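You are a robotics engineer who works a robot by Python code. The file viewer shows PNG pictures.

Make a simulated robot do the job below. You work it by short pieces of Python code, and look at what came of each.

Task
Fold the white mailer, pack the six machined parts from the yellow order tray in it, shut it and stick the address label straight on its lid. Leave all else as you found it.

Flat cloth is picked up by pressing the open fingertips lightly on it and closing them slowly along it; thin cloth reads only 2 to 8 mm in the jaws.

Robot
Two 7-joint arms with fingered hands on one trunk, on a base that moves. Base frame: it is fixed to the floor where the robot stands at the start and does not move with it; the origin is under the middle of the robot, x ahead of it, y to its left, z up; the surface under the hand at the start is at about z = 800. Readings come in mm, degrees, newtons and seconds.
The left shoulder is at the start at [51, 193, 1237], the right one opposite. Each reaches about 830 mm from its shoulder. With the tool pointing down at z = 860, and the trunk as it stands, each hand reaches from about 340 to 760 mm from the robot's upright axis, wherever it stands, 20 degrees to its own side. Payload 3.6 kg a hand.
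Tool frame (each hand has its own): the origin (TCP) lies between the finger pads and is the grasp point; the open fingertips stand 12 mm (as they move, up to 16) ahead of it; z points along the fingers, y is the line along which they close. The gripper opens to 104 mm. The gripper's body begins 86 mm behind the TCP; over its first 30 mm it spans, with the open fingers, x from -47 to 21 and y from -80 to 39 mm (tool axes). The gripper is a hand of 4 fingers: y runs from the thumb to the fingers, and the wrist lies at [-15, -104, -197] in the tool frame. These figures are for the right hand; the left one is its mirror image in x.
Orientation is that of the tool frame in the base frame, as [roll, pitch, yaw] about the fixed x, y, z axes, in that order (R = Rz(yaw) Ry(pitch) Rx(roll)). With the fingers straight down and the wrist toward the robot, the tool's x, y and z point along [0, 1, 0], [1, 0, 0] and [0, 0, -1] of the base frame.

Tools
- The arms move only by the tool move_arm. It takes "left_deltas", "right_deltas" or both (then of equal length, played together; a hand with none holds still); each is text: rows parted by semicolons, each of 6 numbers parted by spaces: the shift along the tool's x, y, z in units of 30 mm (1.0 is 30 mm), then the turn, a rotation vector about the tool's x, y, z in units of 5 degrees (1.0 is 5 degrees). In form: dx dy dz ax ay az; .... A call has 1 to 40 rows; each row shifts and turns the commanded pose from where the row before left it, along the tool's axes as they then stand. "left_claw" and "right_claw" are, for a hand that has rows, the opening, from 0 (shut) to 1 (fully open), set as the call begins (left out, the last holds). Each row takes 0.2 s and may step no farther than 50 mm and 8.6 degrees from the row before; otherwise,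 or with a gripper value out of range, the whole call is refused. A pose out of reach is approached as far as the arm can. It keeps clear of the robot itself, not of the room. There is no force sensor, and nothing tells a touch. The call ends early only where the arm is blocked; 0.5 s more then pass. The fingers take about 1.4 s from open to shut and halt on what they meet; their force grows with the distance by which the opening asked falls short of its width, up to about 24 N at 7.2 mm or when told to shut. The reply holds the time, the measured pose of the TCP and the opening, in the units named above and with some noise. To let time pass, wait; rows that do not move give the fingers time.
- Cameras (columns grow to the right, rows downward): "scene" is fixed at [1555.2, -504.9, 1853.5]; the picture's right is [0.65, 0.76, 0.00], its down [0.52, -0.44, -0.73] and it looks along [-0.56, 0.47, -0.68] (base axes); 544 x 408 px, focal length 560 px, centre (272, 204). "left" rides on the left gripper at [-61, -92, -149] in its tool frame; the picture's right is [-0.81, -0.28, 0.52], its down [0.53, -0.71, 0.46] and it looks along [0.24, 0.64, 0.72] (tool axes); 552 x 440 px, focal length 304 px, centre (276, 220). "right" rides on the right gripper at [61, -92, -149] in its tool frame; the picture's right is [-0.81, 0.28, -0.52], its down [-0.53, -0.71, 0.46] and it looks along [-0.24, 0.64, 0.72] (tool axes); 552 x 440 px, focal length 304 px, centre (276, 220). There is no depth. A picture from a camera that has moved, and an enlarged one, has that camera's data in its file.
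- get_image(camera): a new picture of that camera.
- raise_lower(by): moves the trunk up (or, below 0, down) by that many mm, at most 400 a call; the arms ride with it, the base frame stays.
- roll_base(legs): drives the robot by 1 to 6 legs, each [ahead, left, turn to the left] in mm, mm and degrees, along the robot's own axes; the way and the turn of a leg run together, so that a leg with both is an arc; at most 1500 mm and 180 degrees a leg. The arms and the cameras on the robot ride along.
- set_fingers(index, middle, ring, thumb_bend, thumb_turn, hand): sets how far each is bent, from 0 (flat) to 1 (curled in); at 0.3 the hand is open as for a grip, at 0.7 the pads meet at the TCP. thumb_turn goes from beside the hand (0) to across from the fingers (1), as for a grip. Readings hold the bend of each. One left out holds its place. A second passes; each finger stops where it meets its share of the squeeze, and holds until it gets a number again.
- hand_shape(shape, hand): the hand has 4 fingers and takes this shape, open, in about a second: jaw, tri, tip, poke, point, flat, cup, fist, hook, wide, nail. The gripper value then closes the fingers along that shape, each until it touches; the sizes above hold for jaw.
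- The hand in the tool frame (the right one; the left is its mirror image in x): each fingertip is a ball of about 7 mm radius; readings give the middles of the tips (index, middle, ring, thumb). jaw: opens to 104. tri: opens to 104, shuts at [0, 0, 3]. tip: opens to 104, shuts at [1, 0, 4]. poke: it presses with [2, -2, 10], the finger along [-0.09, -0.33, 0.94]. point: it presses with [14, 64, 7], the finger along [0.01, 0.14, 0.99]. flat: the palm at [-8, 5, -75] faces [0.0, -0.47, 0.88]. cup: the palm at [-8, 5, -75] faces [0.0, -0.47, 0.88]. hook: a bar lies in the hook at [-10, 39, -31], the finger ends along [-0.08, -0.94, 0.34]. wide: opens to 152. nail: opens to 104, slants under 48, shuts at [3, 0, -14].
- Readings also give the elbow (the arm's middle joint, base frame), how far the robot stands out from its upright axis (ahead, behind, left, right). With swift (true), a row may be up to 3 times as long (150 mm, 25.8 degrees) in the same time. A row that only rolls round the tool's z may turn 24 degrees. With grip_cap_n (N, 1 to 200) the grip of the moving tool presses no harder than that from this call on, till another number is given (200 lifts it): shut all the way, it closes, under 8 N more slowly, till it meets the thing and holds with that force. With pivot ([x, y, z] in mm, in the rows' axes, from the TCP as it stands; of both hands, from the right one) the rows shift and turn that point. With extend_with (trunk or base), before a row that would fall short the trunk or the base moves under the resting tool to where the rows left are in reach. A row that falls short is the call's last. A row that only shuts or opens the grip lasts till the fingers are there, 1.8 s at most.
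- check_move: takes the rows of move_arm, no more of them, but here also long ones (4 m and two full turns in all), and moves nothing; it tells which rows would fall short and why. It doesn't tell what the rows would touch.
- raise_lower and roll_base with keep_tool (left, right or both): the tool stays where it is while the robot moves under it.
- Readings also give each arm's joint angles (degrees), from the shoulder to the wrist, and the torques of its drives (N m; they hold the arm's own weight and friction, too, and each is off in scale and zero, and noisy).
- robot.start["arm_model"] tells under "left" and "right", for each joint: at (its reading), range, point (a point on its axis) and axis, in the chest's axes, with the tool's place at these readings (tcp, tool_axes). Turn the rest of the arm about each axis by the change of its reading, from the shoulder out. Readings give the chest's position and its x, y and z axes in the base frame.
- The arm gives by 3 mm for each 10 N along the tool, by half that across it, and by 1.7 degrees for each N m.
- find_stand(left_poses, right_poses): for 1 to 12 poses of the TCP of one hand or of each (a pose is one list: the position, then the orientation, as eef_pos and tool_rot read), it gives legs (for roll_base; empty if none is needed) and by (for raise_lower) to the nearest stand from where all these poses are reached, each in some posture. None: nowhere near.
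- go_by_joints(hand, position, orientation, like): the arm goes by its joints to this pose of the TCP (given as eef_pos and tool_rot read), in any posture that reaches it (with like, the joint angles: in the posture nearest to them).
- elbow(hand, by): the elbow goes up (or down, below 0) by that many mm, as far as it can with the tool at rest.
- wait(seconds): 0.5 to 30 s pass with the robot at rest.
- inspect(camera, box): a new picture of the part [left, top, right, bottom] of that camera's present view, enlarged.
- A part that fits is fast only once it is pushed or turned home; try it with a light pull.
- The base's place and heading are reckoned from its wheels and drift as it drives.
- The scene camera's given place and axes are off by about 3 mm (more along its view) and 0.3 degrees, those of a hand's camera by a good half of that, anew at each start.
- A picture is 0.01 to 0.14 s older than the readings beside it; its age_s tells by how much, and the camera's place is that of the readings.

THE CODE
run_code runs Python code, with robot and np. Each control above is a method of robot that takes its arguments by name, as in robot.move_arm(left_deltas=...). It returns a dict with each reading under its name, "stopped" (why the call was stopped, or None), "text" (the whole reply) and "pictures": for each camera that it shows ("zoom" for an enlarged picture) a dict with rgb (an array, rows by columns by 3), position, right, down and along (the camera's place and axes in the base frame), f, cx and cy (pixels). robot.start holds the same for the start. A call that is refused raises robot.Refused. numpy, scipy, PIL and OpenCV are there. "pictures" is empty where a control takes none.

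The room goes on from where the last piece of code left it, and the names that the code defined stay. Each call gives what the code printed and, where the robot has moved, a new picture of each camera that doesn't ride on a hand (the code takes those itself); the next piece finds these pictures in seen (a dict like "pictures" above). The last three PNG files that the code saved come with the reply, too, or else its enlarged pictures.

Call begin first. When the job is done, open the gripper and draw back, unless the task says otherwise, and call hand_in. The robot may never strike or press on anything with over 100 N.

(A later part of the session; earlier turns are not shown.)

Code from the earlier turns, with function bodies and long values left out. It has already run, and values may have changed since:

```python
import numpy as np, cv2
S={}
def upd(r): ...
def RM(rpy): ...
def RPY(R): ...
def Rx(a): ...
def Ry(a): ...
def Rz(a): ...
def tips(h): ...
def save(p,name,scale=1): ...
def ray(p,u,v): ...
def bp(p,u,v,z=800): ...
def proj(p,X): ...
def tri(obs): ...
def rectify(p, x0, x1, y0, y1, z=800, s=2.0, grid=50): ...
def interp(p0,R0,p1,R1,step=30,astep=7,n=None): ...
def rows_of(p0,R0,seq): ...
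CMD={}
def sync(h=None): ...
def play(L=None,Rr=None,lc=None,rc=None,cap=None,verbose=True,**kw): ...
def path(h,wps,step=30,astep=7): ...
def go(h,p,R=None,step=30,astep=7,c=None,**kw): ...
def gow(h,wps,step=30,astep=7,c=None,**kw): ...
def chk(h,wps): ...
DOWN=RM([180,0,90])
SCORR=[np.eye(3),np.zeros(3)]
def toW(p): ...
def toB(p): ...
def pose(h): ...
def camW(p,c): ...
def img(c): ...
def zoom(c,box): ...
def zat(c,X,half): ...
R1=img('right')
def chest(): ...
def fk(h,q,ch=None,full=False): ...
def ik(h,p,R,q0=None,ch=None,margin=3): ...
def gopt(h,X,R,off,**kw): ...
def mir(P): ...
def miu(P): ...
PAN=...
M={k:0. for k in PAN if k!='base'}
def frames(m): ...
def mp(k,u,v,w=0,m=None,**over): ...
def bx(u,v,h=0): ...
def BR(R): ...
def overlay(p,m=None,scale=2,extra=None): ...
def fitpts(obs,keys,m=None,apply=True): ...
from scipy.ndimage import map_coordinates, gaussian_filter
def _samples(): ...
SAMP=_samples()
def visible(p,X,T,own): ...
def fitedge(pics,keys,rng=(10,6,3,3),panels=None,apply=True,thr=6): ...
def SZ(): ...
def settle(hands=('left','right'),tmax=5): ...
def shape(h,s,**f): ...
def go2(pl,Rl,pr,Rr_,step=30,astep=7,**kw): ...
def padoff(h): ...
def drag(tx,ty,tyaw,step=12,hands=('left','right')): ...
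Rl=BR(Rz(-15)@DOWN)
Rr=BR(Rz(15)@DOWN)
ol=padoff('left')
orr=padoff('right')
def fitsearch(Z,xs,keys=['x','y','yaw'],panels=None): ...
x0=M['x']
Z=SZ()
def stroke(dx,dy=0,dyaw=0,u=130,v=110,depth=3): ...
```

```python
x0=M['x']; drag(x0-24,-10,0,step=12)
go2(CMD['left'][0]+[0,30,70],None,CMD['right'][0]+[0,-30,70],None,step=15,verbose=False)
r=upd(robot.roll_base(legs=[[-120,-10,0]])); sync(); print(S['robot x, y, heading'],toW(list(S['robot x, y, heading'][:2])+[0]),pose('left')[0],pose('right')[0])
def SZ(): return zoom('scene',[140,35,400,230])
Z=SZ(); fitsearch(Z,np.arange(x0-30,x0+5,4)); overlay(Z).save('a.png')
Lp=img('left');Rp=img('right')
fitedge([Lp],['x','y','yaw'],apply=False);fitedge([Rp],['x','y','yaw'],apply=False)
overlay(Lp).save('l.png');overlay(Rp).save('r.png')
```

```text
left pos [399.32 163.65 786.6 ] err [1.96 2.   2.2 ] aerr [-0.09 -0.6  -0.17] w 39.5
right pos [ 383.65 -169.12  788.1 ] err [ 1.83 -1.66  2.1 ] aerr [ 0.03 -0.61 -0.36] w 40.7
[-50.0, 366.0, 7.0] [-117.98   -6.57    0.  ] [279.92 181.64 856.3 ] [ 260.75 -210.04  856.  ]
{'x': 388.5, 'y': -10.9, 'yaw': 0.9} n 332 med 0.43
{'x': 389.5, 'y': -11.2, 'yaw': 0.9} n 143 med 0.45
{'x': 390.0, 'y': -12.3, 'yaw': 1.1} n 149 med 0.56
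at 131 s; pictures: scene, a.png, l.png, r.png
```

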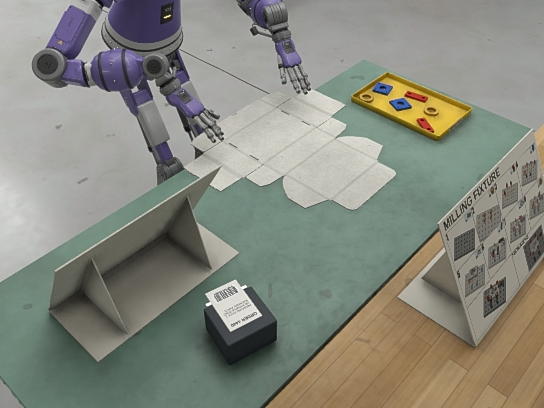

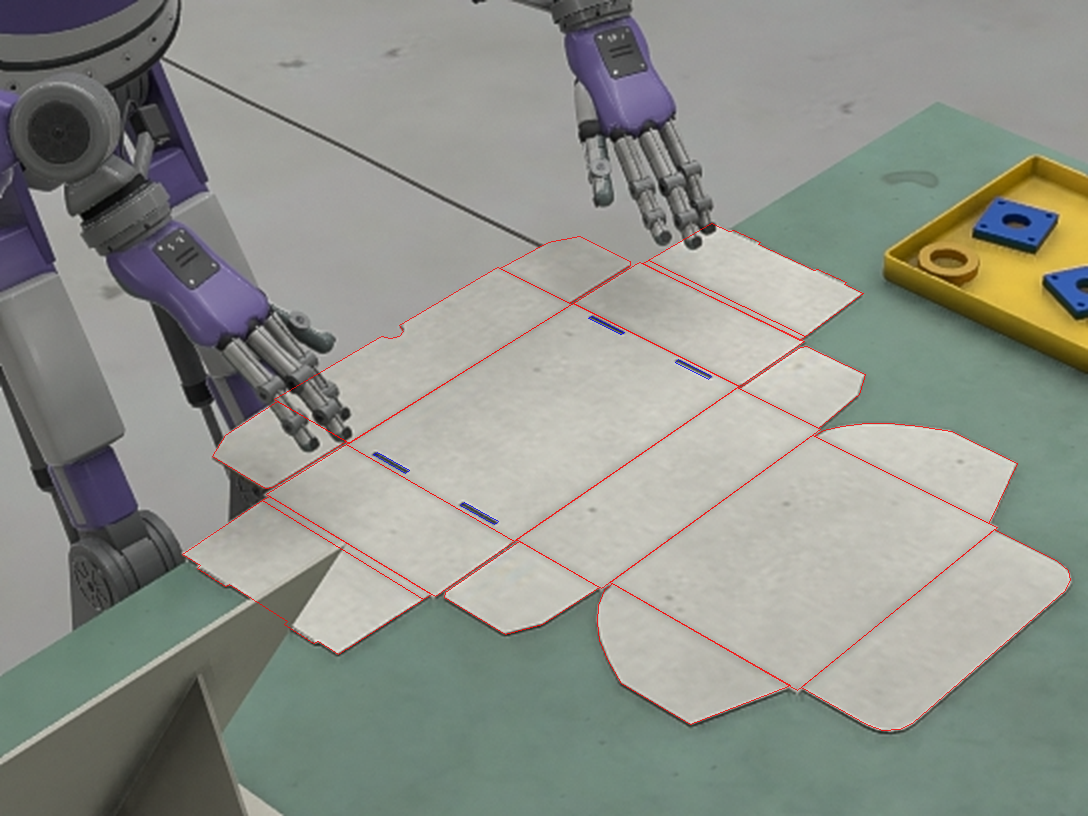

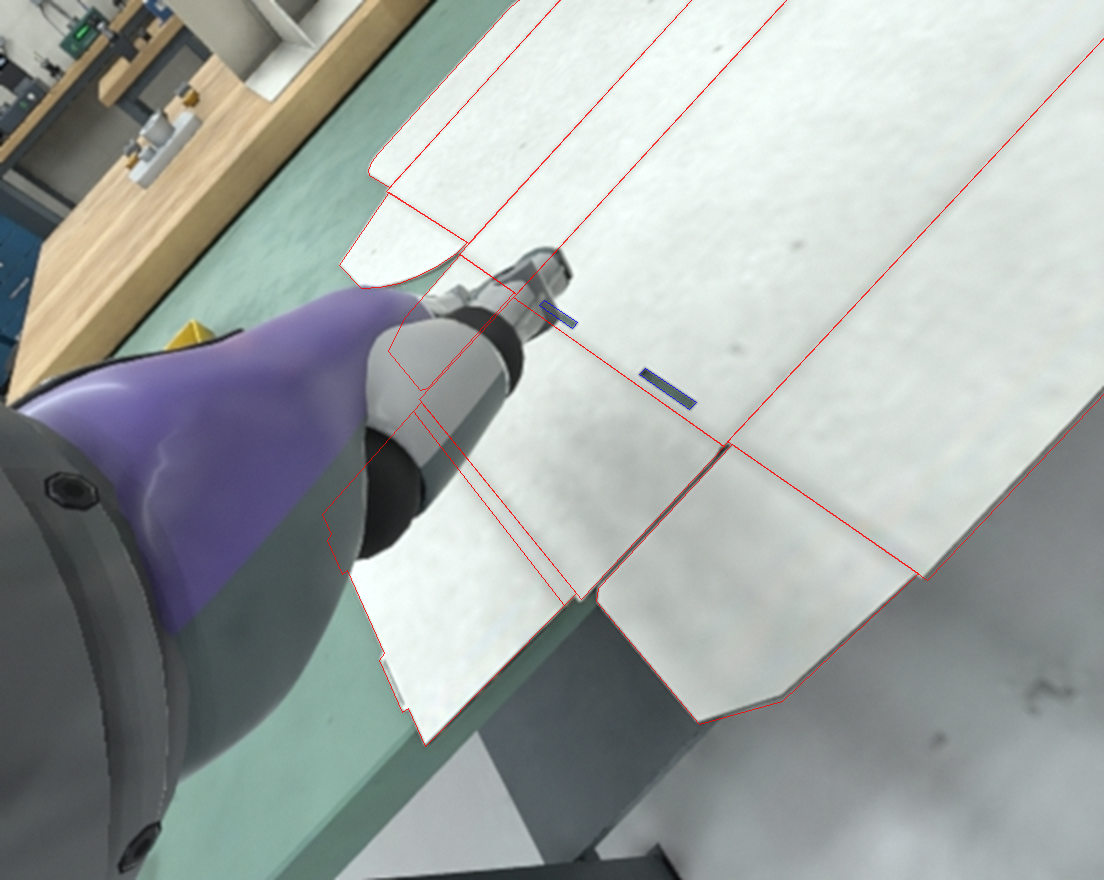

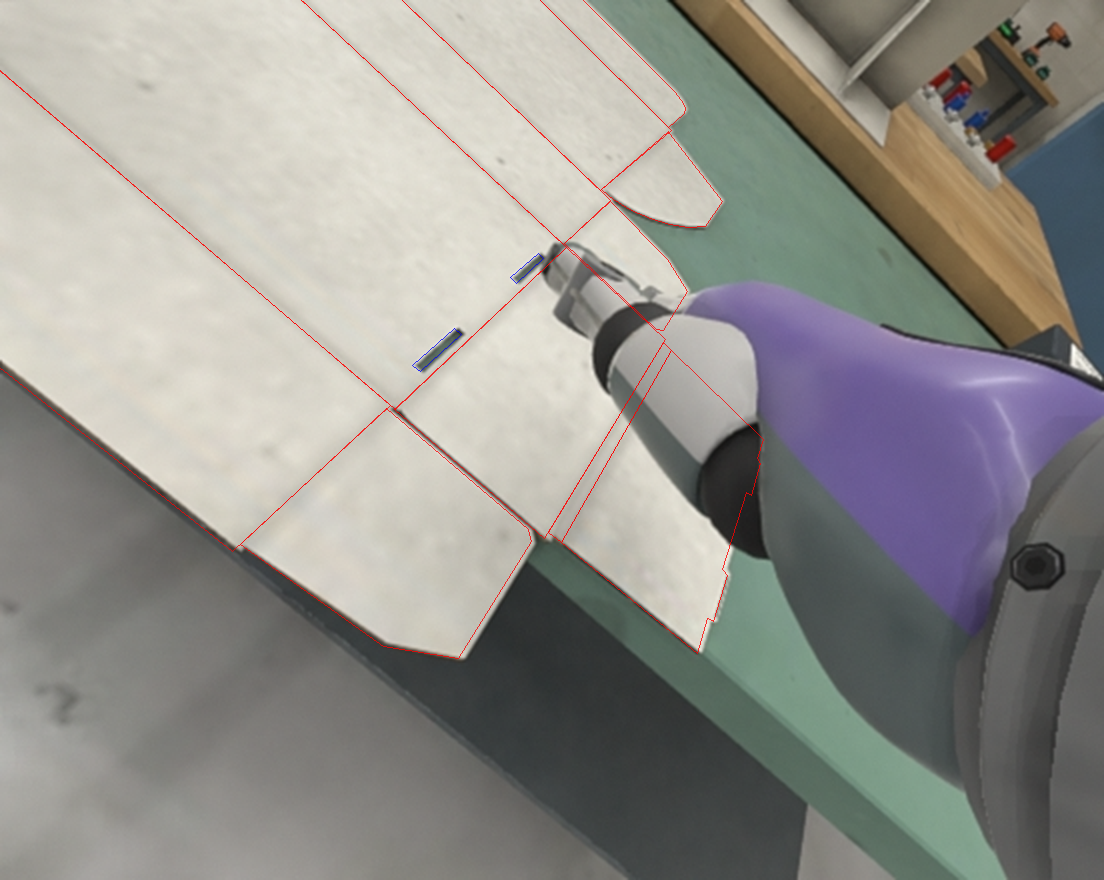

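```python
SCORR[1]=SCORR[1]+np.array([1.2,-0.8,0]); M.update(x=389.7,y=-11.7,yaw=1.0)
def hold(h,u,v,yaw,pitch=0,above=30,depth=3,R=None):
    R=BR(Rz(yaw)@Ry(pitch)@DOWN) if R is None else R; o=padoff(h)
    go(h,bx(u,v,above)-R@o,R,verbose=False); sync(h)
    go(h,bx(u,v,14)-R@o,R,step=10,verbose=False)
    go(h,bx(u,v,depth)-R@o,R,step=4)
    print(tips(h).round(1).tolist(),S[h+'_joint angles'])
def thumbshape(h,op=0.4):
    upd(robot.hand_shape(shape='nail',hand=h)); settle([h])
    go(h,CMD[h][0],None,c=op,verbose=False); settle([h])
    upd(robot.set_fingers(index=0,middle=0,ring=0,hand=h)); settle([h],8)
    print(S[h+'_bend'],S[h+'_fingertips'])
    return np.array(S[h+'_fingertips'][3])
sync()
hold('left',35,65,-72,above=45)
go('right',[230,-130,880],Ry(-10)@DOWN)
TH=thumbshape('right'); sync('right')
RT=BR(Ry(-20)@DOWN)
gopt('right',bx(-195,-60,30),RT,TH); gopt('right',bx(-195,-60,-14),RT,TH,step=15); sync('right')
gopt('right',bx(-153,-60,-14),RT,TH,step=10)
print(tips('right'),S['right_joint angles'])
overlay(SZ()).save('a.png'); overlay(img('right')).save('r.png')
```

```text
left pos [382.2  143.19 785.9 ] err [1.04 0.35 1.8 ] aerr [-0.44 -0.26  0.1 ] w 39.5
[[403.8, 49.6, 810.0], [426.9, 45.1, 807.8], [442.6, 64.9, 807.5], [362.2, 76.3, 833.0]] [50.1, 30.5, -32.8, 77.2, 70.3, -67.1, -57.5]
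right pos [ 230.03 -129.5   880.  ] err [ 0.03  0.5  -0.  ] aerr [-0.  -0.2 -0. ] w 39.1
[0.01, 0.0, 0.0, 0.4, 1.0] [[10.2, 95.8, -25.6], [-10.2, 105.6, -18.7], [-33.2, 98.9, -23.7], [2.1, -29.3, -14.9]]
right pos [229.61 -77.16 824.8 ] err [ 1.17 -0.53 -1.22] aerr [-0.11  0.3   0.1 ] w 110.6
right pos [229.66 -76.76 784.3 ] err [ 1.22 -0.14  2.28] aerr [-0.21  0.3  -0.  ] w 110.6
right pos [271.46 -76.05 781.  ] err [ 1.02 -0.16 -1.02] aerr [ 0.1 -0.1  0.1] w 110.6
[[ 352.41  -64.39  837.98]
 [ 364.38  -84.56  834.83]
 [ 356.81 -107.71  837.19]
 [ 238.79  -74.58  784.93]] [15.6, 25.8, -47.4, 115.4, -36.3, -59.3, 64.3]
at 154 s; pictures: scene, a.png, r.png
```

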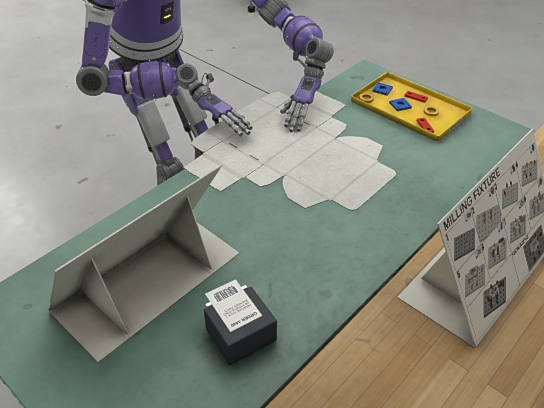

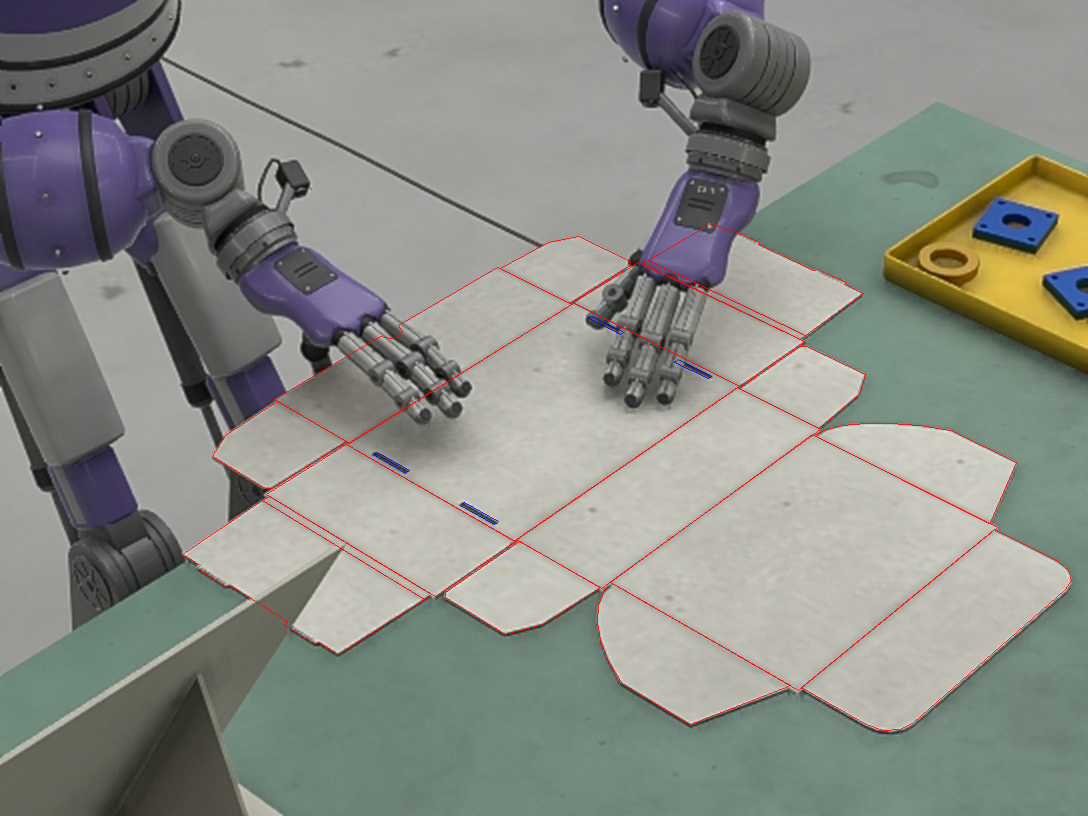

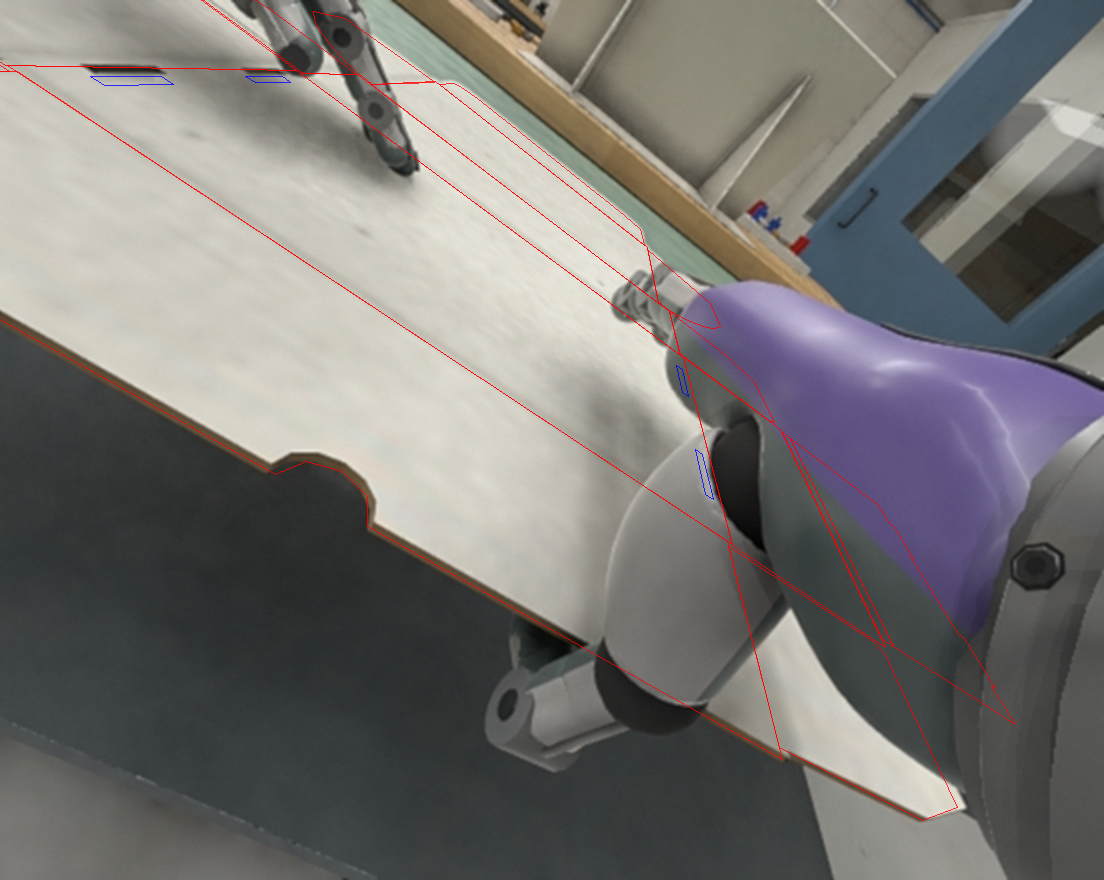

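```python
def arc(h,k,angs,uvw,Rf,off,**kw):
    "uvw(a), Rf(a) are functions of the fold angle"
    wps=[]
    for a in angs:
        X=mp(k,*uvw(a),**{k:a}); R=Rf(a); wps.append((X-R@off,R))
    return gow(h,wps,**kw)
uvwF=lambda a:(np.interp(a,[0,40],[-153,-146]),-60,-9)
RfF=lambda a:BR(Ry(np.interp(a,[0,90,130],[-20,-15,-5]))@DOWN)
arc('right','F',np.arange(0,46,7.5),uvwF,RfF,TH)
M['F']=45; Z=SZ(); overlay(Z).save('a.png')
arc('right','F',np.arange(52.5,91,7.5),uvwF,RfF,TH)
M['F']=90; Z=SZ(); overlay(Z).save('b.png')
print(S['right_joint torques'],S['right_fingertips'][3])
fitedge([Z],['x','y','yaw','F'])
arc('right','F',np.arange(80,19,-10),uvwF,RfF,TH)
Z=SZ(); overlay(Z).save('c.png')
```

```text
right pos [287.26 -76.18 830.2 ] err [-1.47 -0.6  -2.67] aerr [ 0.11 -0.4  -0.  ] w 112.8
right pos [325.71 -76.46 852.7 ] err [-3.24 -1.59 -2.99] aerr [ 0.41 -0.29  0.2 ] w 112.9
[9.08, -1.55, 3.33, 4.9, -1.04, 2.34, 0.36] [-1.5, -30.4, -14.3]
{'x': 396.2, 'y': -4.6, 'yaw': 1.7, 'F': 71.1} n 53 med 0.54
right pos [282.15 -70.21 809.9 ] err [ 0.19 -0.09 -0.59] aerr [ 0.21 -0.21 -0.08] w 111.1
at 160 s; pictures: scene, a.png, b.png, c.png
```

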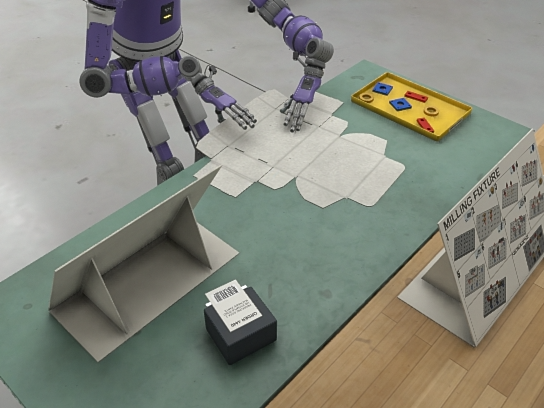

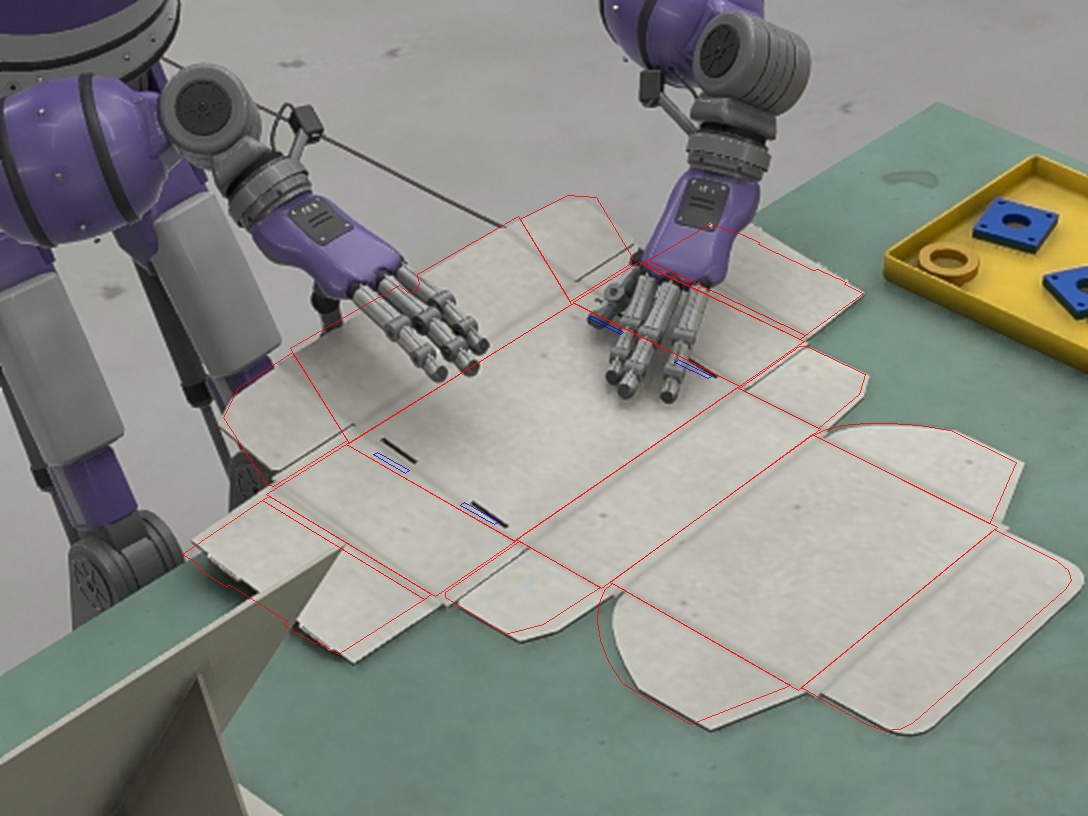

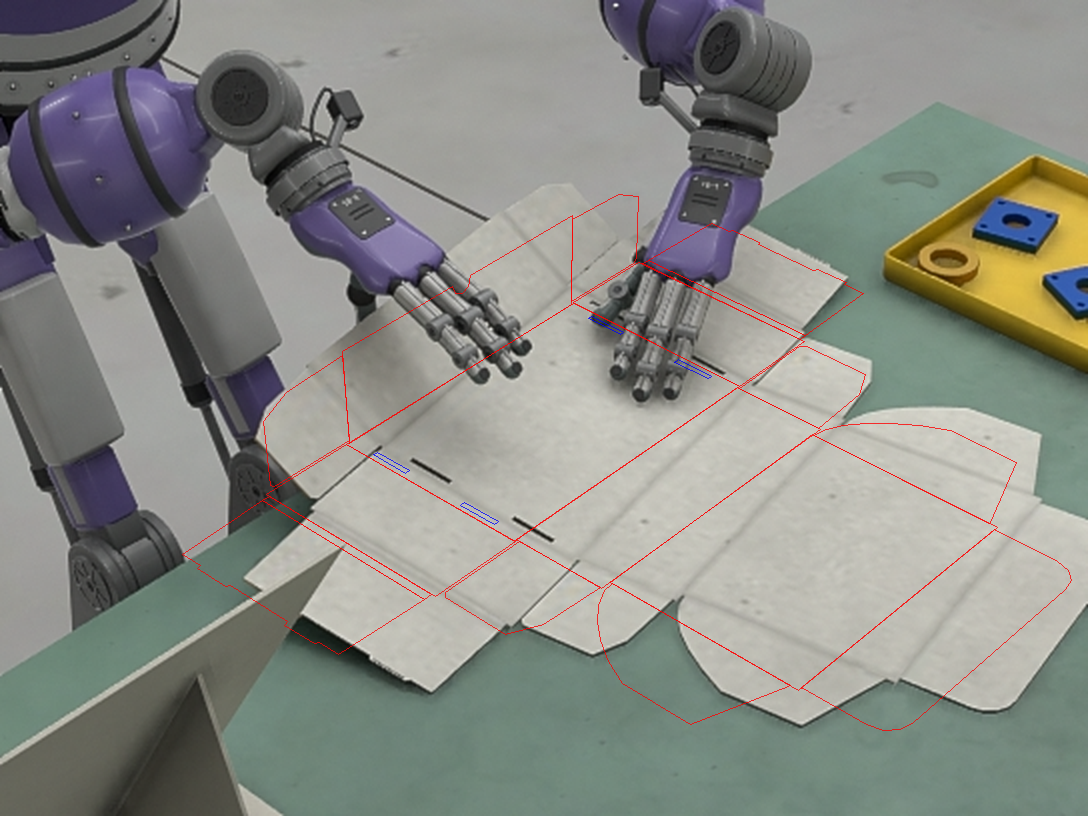

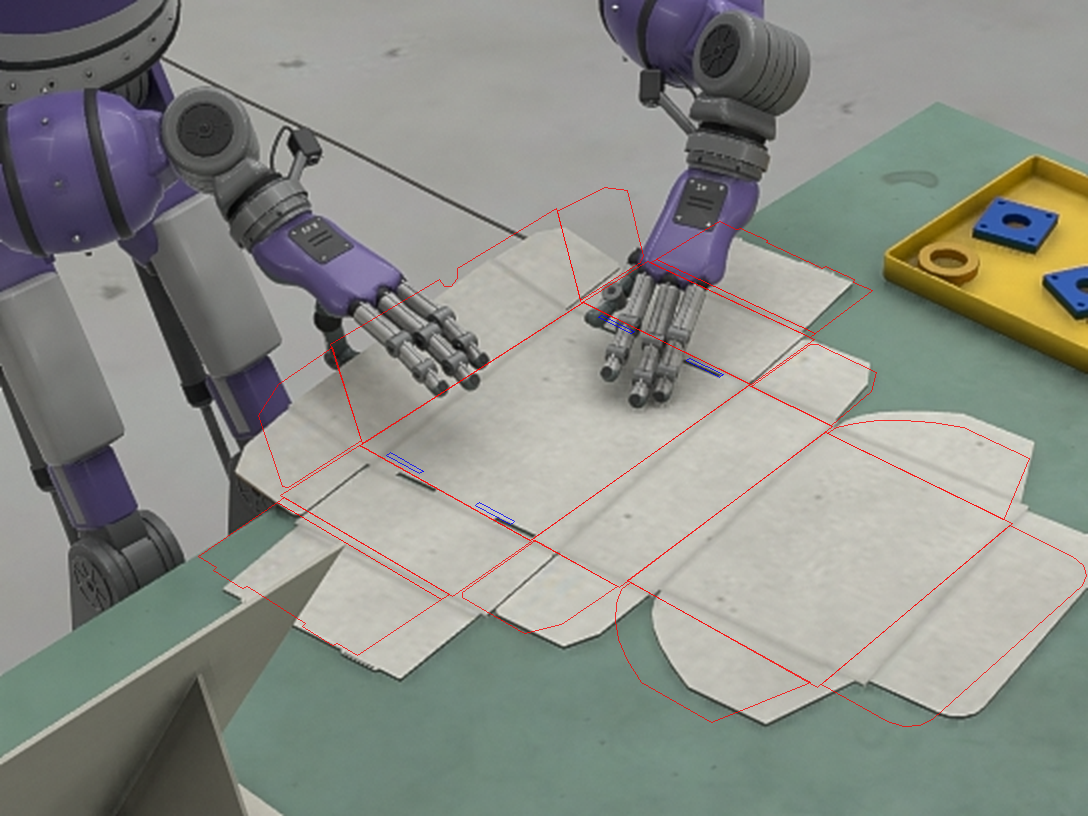

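```python
gopt('right',tips('right')[3]+[-25,0,0],None or CMD['right'][1],TH,step=10)
go('left',CMD['left'][0]+[0,30,60],None,step=15)
Z=SZ(); M.update(x=406,y=-15,yaw=7,F=20)
fitedge([Z],['x','y','yaw'],rng=(20,12,6,3),panels=['D','WL','WR','T','BL','BR','L2','R2'])
Rp=img('right');Lp=img('left')
fitedge([Z,Rp],['x','y','yaw','F'],rng=(12,6,3)); overlay(Z).save('a.png'); overlay(Rp).save('r.png')
```

```text
right pos [257.93 -71.37 807.7 ] err [ 0.52  0.1  -1.11] aerr [ 0.3  -0.    0.12] w 110.5
left pos [382.28 172.6  843.8 ] err [ 1.12 -0.24 -0.3 ] aerr [0.12 0.25 0.1 ] w 42.2
{'x': 406.1, 'y': -12.0, 'yaw': 7.5} n 219 med 0.33
{'x': 405.9, 'y': -11.9, 'yaw': 7.5, 'F': 7.5} n 481 med 0.41
at 162 s; pictures: scene, a.png, r.png
```

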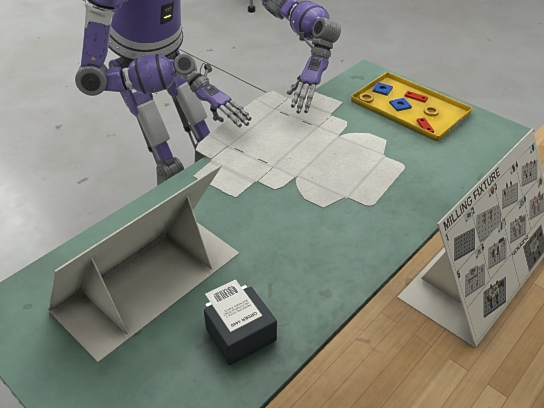

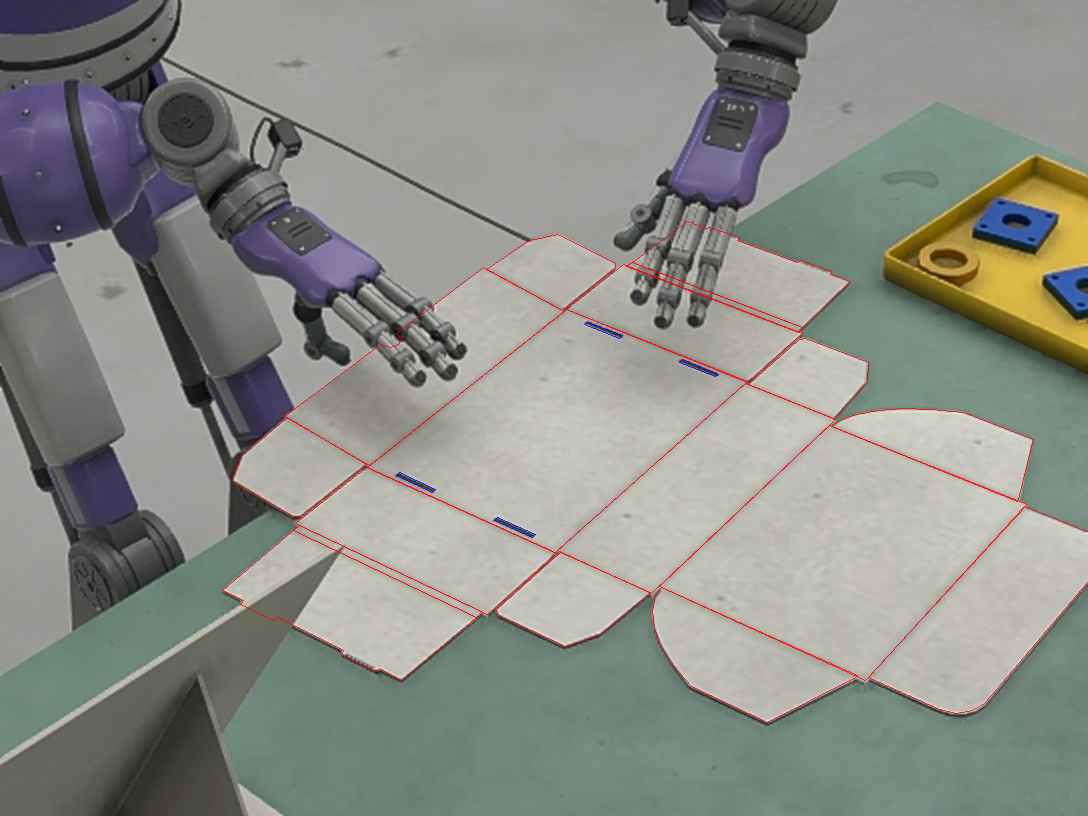

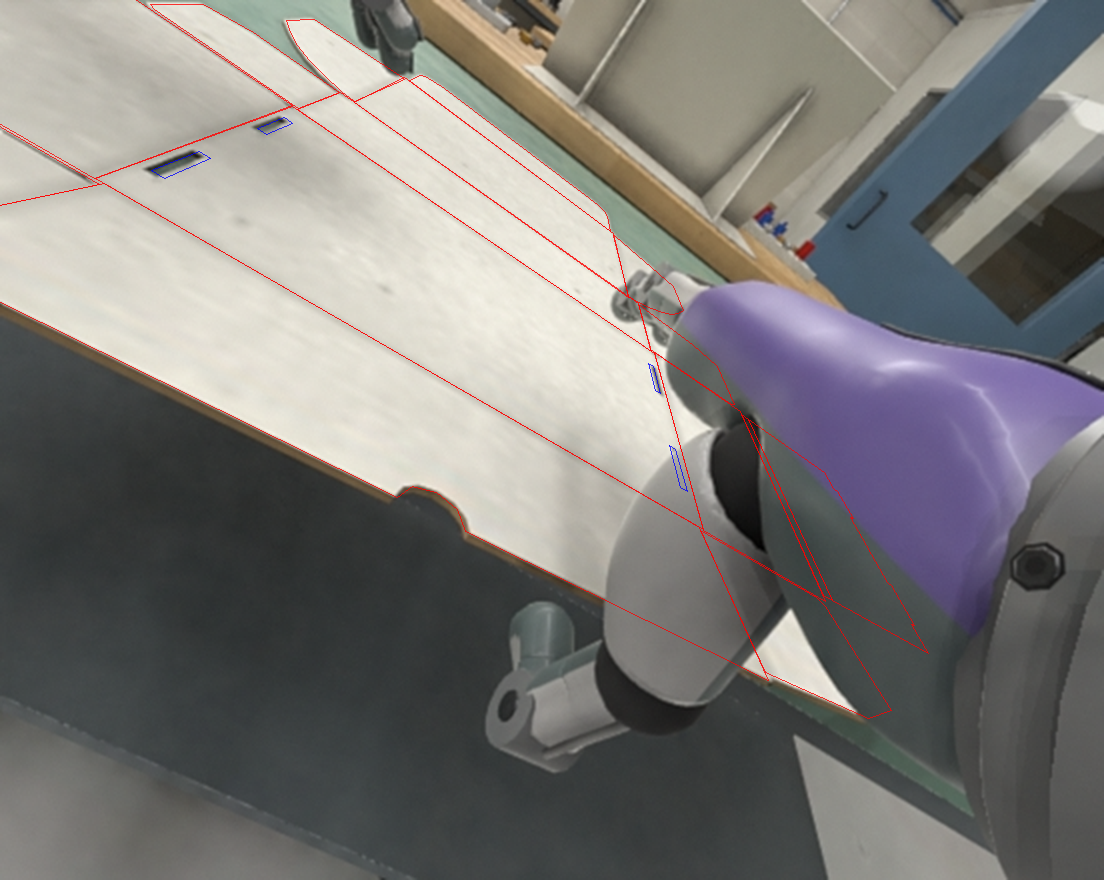

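```python
def jaw(h,op):
    upd(robot.hand_shape(shape='jaw',hand=h)); settle([h])
    go(h,CMD[h][0],None,c=op,verbose=False); settle([h]); print(S[h+'_fingertips'])
def press(h,u,v,yaw,pre=7,above=40,R=None):
    R=BR(Rz(yaw)@DOWN) if R is None else R
    zt=np.max(np.array(S[h+'_fingertips'])@R.T*[0,0,-1])+9.8
    go(h,bx(u,v,zt+above),R,verbose=False); sync(h)
    go(h,bx(u,v,zt+5),R,step=12,verbose=False)
    go(h,bx(u,v,zt-pre),R,step=4)
    print(tips(h).round(1).tolist(),S[h+'_joint angles'],S[h+'_joint torques'])
go('left',CMD['left'][0]+[0,0,20],None)
jaw('left',0.9)
press('left',-50,95,-85,pre=8)
sync('right')
RT=BR(Ry(-20)@DOWN)
gopt('right',bx(-195,-45,-6),RT,TH,step=15); sync('right')
gopt('right',bx(-153,-45,-6),RT,TH,step=10)
uvwF=lambda a:(np.interp(a,[0,40],[-153,-149]),-45,-9)
arc('right','F',np.arange(7.5,46,7.5),uvwF,RfF,TH)
M['F']=45; Z=SZ(); overlay(Z).save('a.png'); print(S['right_joint torques'],pose('left')[0]-CMD['left'][0])
```

```text
left pos [380.84 173.18 865.5 ] err [-0.32  0.34  1.4 ] aerr [0.16 0.16 0.1 ] w 42.2
[[-5.5, 53.1, 3.2], [11.5, 52.8, 4.3], [28.4, 53.6, 1.3], [-0.2, -54.0, 2.6]]
left pos [342.6   73.39 814.  ] err [-1.31 -2.36  7.9 ] aerr [-1.04 -0.85  0.26] w 92.8
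[[349.0, 20.3, 811.9], [365.2, 24.3, 811.8], [382.2, 27.4, 814.1], [330.1, 127.2, 809.4]] [48.2, 29.2, -36.9, 90.7, 66.1, -69.4, -48.9] [6.99, 3.13, 0.53, 1.69, -0.98, -0.38, -0.16]
right pos [250.03 -79.06 788.8 ] err [-1.11  0.79 -1.22] aerr [-0.28 -0.14 -0.23] w 110.5
right pos [293.33 -75.11 791.4 ] err [ 0.56 -0.76  1.38] aerr [-0.21  0.07 -0.13] w 110.5
right pos [306.85 -72.54 835.1 ] err [-1.97 -0.31  0.11] aerr [ 0.16 -0.48 -0.04] w 113.3
[7.69, 0.51, 3.62, 6.22, -1.11, 1.72, 0.22] [-0.74 -2.63  7.5 ]
at 175 s; pictures: scene, a.png
```

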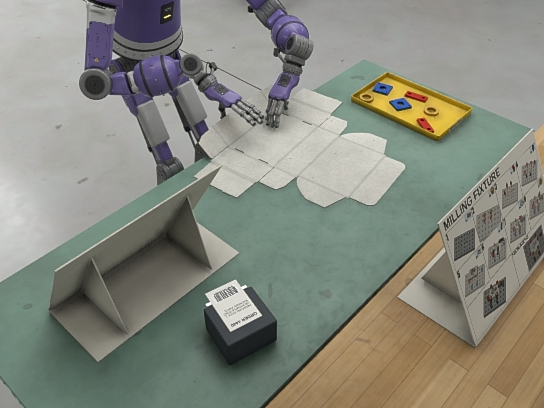

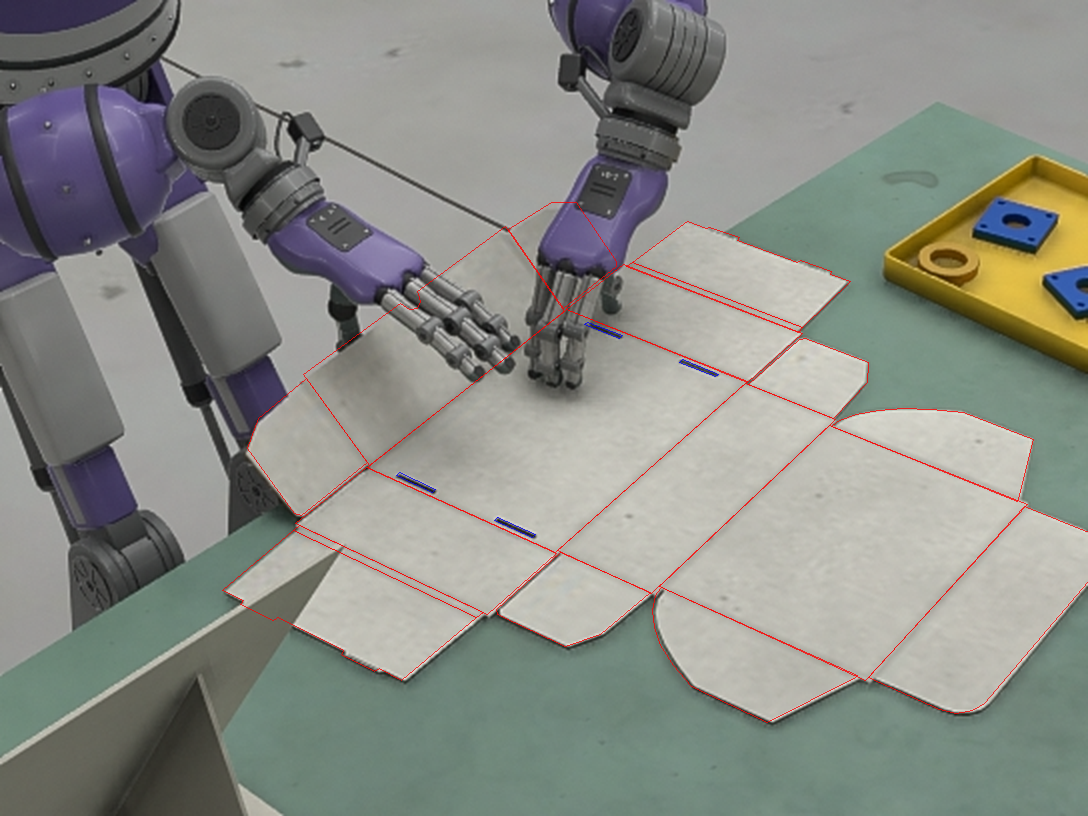

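```python
arc('right','F',[52,60,67,74,81,88],uvwF,RfF,TH)
M['F']=85; Z=SZ(); fitedge([Z],['x','y','yaw','F']); overlay(Z).save('a.png'); print(S['right_joint torques'],pose('left')[0]-CMD['left'][0])
arc('right','F',[80,70,60,50,40,30],uvwF,RfF,TH)
def scan(pics,k,vals,panels=None,verbose=True):
    "coarse search of one fold angle by edge strength"
    sm=[s for s in SAMP if not s[3] and (s[0] in panels if panels else True)]; own=[s[0] for s in sm]
    G=[]
    for p in pics:
        g=gaussian_filter(np.asarray(p['rgb']).astype(float)[...,0],1.0); G.append(np.gradient(g))
    out=[]
    for a in vals:
        m=dict(M); m[k]=a; T=frames(m)
        X=np.array([T[n][0]@np.r_[q,0]+T[n][1] for n,q,d,_ in sm]); X2=np.array([T[n][0]@np.r_[q+d,0]+T[n][1] for n,q,d,_ in sm]); sc=0
        for p,(gy,gx) in zip(pics,G):
            uv=proj(p,X); tv=proj(p,X2)-uv; tv/=np.linalg.norm(tv,axis=1)[:,None]+1e-9
            ok=visible(p,X,T,own)&((X-p['position'])@p['along']>30)
            c=[uv[:,1]-.5,uv[:,0]-.5]; gn=abs(-tv[:,1]*map_coordinates(gx,c,order=1)+tv[:,0]*map_coordinates(gy,c,order=1))
            sc+=np.minimum(gn,8)[ok].sum()
        out.append(sc)
    M[k]=float(vals[int(np.argmax(out))])
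    if verbose: print('scan',k,M[k])
Z=SZ(); Rp=img('right'); scan([Z,Rp],'F',np.arange(30,90,2.),['F','FL','FR']); fitedge([Z,Rp],['x','y','yaw','F'],rng=(5,3)); overlay(Z).save('b.png')
```

```text
right pos [347.41 -67.14 861.7 ] err [-1.2  -0.18  3.3 ] aerr [ 0.05 -0.39  0.37] w 113.4
{'x': 408.3, 'y': -12.6, 'yaw': 8.2, 'F': 83.7} n 307 med 0.39
[9.5, 0.02, 4.61, 4.59, -1.03, 1.39, 0.12] [-0.54 -2.65  7.7 ]
right pos [301.87 -76.16 822.5 ] err [-0.94 -0.82  1.22] aerr [0.05 0.34 0.13] w 110.5
scan F 48.0
{'x': 408.2, 'y': -12.7, 'yaw': 8.2, 'F': 49.8} n 424 med 0.45
at 179 s; pictures: scene, a.png, b.png
```

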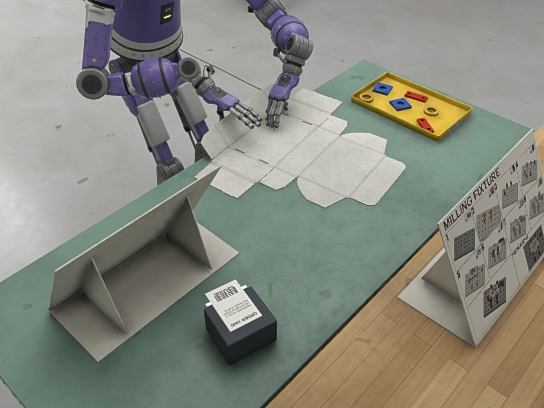

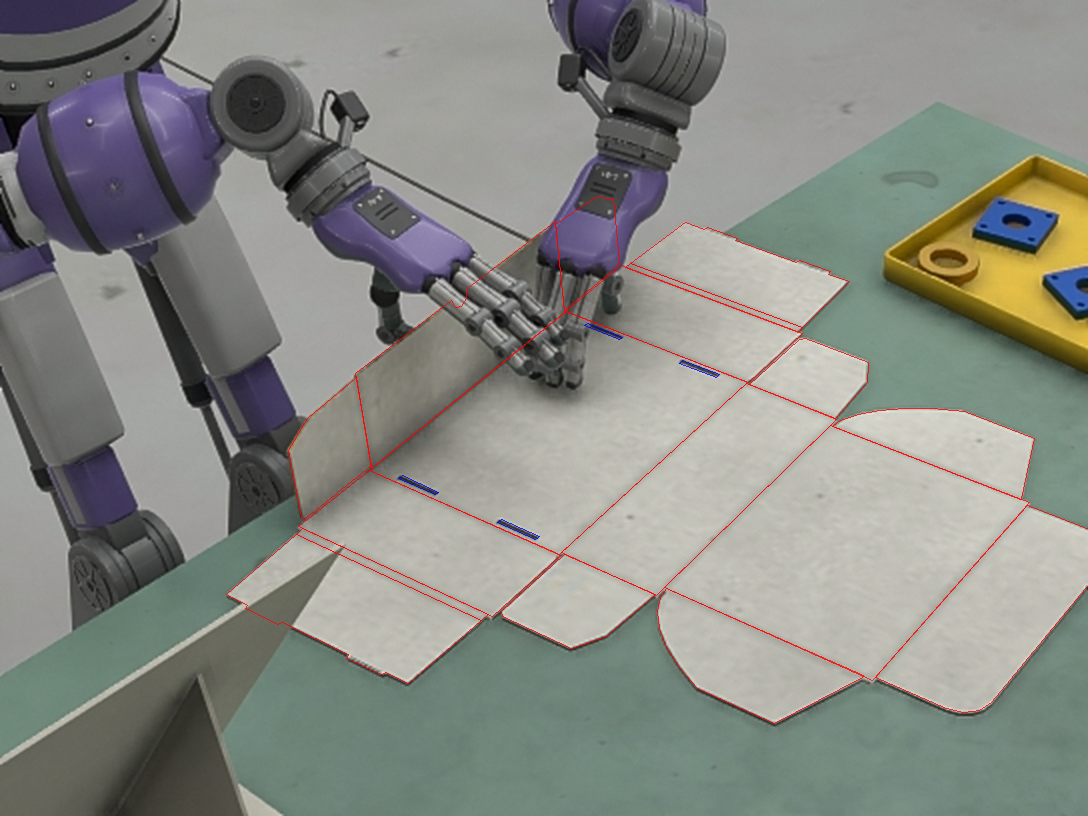

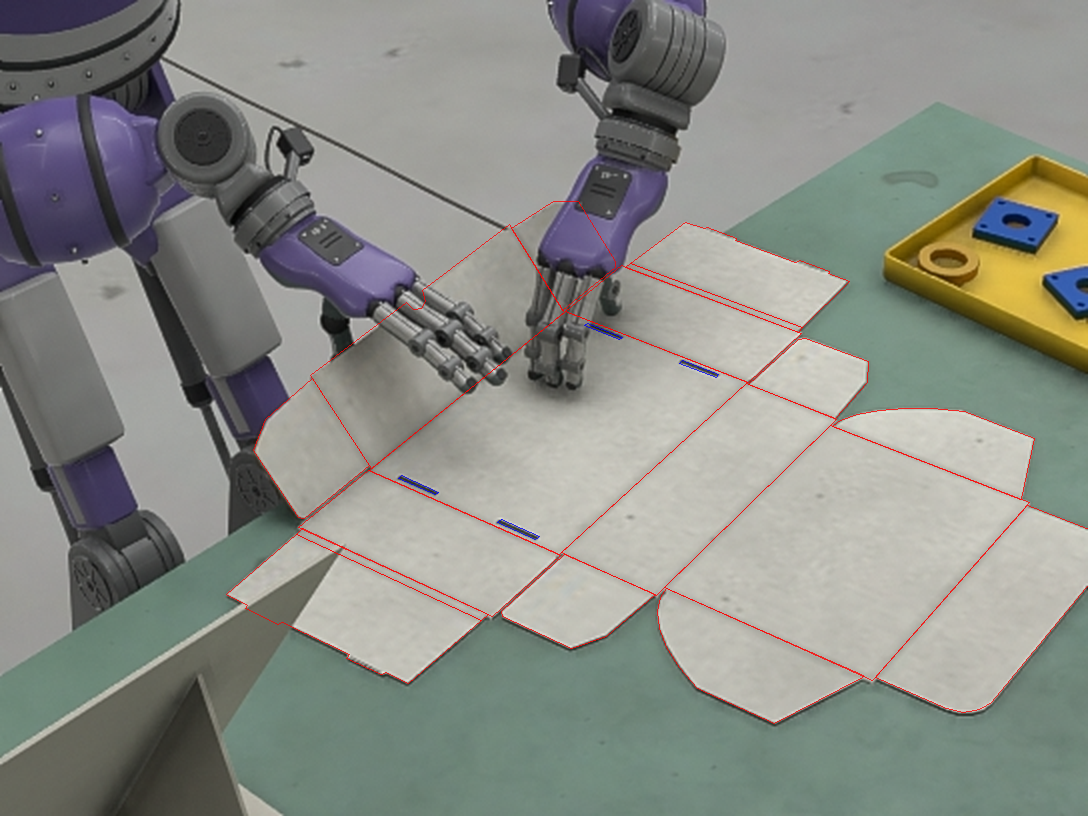

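```python
go('left',CMD['left'][0]+[20,0,70],None,step=12)
gopt('right',tips('right')[3]+[-15,0,0],CMD['right'][1],TH,step=10); go('right',CMD['right'][0]+[0,-100,110],None)
sync()
sc=img('scene')
print('stand top left',tri([(sc,221.5,165),(R1,481,145)]), 'bottom left',bp(R1,331,341,800), bp(sc,238,252,800))
lib6=r'''
def segd(P,a,b):
    d=b-a; t=np.clip((P-a)@d/(d@d+1e-9),0,1); return np.linalg.norm(P-(a+t[:,None]*d),axis=1)
def caps(h,q,ch=None):
    p,R,J=fk(h,q,ch,True); s=1 if h=='right' else -1
    T=lambda x,y,z:p+R@np.array([s*x,y,z],float)
    return {'upper':(J[2],J[3],55),'fore':(J[3],J[5]+(J[3]-J[5])*0.3,62),'wrist':(T(-15,-104,-197),T(-15,-80,-165),42),
            'flange':(T(-14,-70,-150),T(-13,-58,-134),36),'palmA':(T(8,-35,-112),T(8,22,-72),17),'palmB':(T(-30,-35,-112),T(-30,22,-72),17),
            'cam':(T(61,-92,-149),T(61,-95,-155),16)}
def cloud(m=None,panels=None,ds=10):
    T=frames(M if m is None else m); out={}
    for k in (panels or PAN):
        P=np.array(PAN[k][3],np.float32); lo,hi=P.min(0),P.max(0)
        g=[(a,b) for a in np.linspace(lo[0],hi[0],max(2,int((hi[0]-lo[0])/ds)+1)) for b in np.linspace(lo[1],hi[1],max(2,int((hi[1]-lo[1])/ds)+1)) if cv2.pointPolygonTest(P,(float(a),float(b)),True)>-1]
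        g=np.r_[np.array(g).reshape(-1,2),P]; out[k]=np.c_[g,np.zeros(len(g))]@T[k][0].T+T[k][1]
    return out
def clear(h,p,R,m=None,q0=None,ch=None,n=3):
    q,e=ik(h,np.array(p,float),R,q0,ch); C=caps(h,q,ch); cl=cloud(m); cl['STAND']=STAND
    res=sorted((round(float(segd(P,a,b).min()-r)),c,k) for c,(a,b,r) in C.items() for k,P in cl.items())
    return q,round(e,1),res[:n]
'''
open('lib6.py','w').write(lib6); exec(lib6)
print(chest())
```

```text
left pos [362.71  74.75 876.  ] err [-1.19 -1.   -0.1 ] aerr [-0.29 -0.07  0.07] w 94.2
right pos [290.26 -76.34 822.6 ] err [ 0.48 -0.08  0.32] aerr [0.05 0.34 0.13] w 110.5
right pos [ 291.44 -177.54  935.9 ] err [ 1.66 -1.28  3.62] aerr [0.05 0.34 0.13] w 110.5
stand top left (array([ 635.4 , -432.57, 1063.12]), [0.3, 0.3]) bottom left [ 484.98 -475.97  800.  ] [ 670.88 -430.77  800.  ]
(array([ -88.22,   -8.71, 1245.3 ]), array([[ 0.93, -0.  ,  0.36],
       [ 0.  ,  1.  ,  0.  ],
       [-0.36, -0.  ,  0.93]]))
at 183 s; pictures: scene
```

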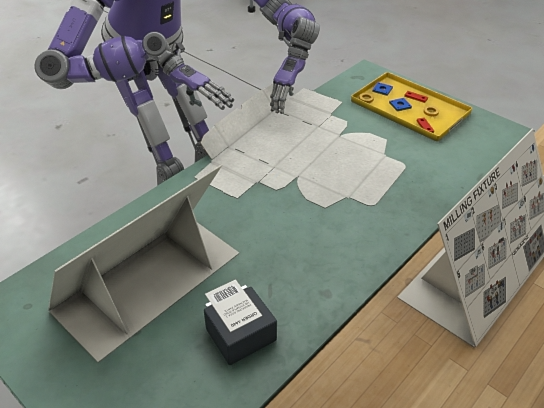

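```python
STAND=np.array([[478+157*s,y,800+263*s] for s in np.linspace(0,1,20) for y in np.arange(-430,-860,-20)])
go2([330,170,900],Rz(-15)@DOWN,[330,-190,900],Rz(15)@DOWN)
for h in('left','right'):
    upd(robot.hand_shape(shape='flat',hand=h))
settle()
for h in('left','right'):
    upd(robot.set_fingers(hand=h,index=0.06,middle=0.0,ring=0.04))
settle(); print(S['left_fingertips'],S['right_fingertips'])
sync()
def stroke(dx,dy=0,dyaw=0,u=130,v=110,depth=2,up=50):
    Rl=BR(Rz(-15)@DOWN); Rr=BR(Rz(15)@DOWN); ol=padoff('left'); orr=padoff('right')
    go2(bx(u,v,up)-Rl@ol,Rl,bx(u,-v,up)-Rr@orr,Rr,verbose=False); sync()
    go2(bx(u,v,15)-Rl@ol,Rl,bx(u,-v,15)-Rr@orr,Rr,step=12,verbose=False)
    go2(bx(u,v,depth)-Rl@ol,Rl,bx(u,-v,depth)-Rr@orr,Rr,step=5)
    x0,y0,a0=M['x'],M['y'],M['yaw']
    drag(x0+dx,y0+dy,a0+dyaw,step=12)
    go2(CMD['left'][0]+[0,0,up],None,CMD['right'][0]+[0,0,up],None,step=15,verbose=False)
    M.update(y=y0+dy*.7,yaw=a0+dyaw*.7)
    Z=SZ(); fitsearch(Z,np.arange(min(x0,x0+dx)-5,max(x0,x0+dx)+5,4)); overlay(Z).save('a.png')
stroke(45,15,-10,u=50,v=165)
```

```text
left pos [330.45 170.6  901.6 ] err [0.45 0.6  1.6 ] aerr [-0.1   0.03 -0.1 ] w 94.2
right pos [ 329.02 -189.01  898.3 ] err [-0.98  0.99 -1.7 ] aerr [ 0.2  -0.36 -0.  ] w 110.5
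[[-11.1, 90.3, -17.9], [10.8, 106.4, -19.3], [32.2, 94.0, -20.2], [-40.2, 55.9, -47.6]] [[9.9, 90.2, -17.9], [-10.2, 105.6, -18.7], [-31.7, 94.2, -19.1], [40.3, 55.9, -46.5]]
left pos [339.09 158.05 787.8 ] err [ 2.38 -0.62  3.7 ] aerr [-0.18 -0.68  0.11] w 38.8
right pos [ 388.82 -195.14  789.5 ] err [0.65 2.01 5.4 ] aerr [ 0.57 -1.06  0.2 ] w 39.9
left pos [414.96 183.5  787.7 ] err [2.4  0.01 3.6 ] aerr [-0.2  -0.67 -0.39] w 40.5
right pos [ 402.89 -172.39  787.4 ] err [1.45 3.48 3.3 ] aerr [ 0.13 -1.   -0.19] w 40.1
{'x': 436.1, 'y': -2.0, 'yaw': 3.3} n 283 med 0.4
at 197 s; pictures: scene, a.png
```

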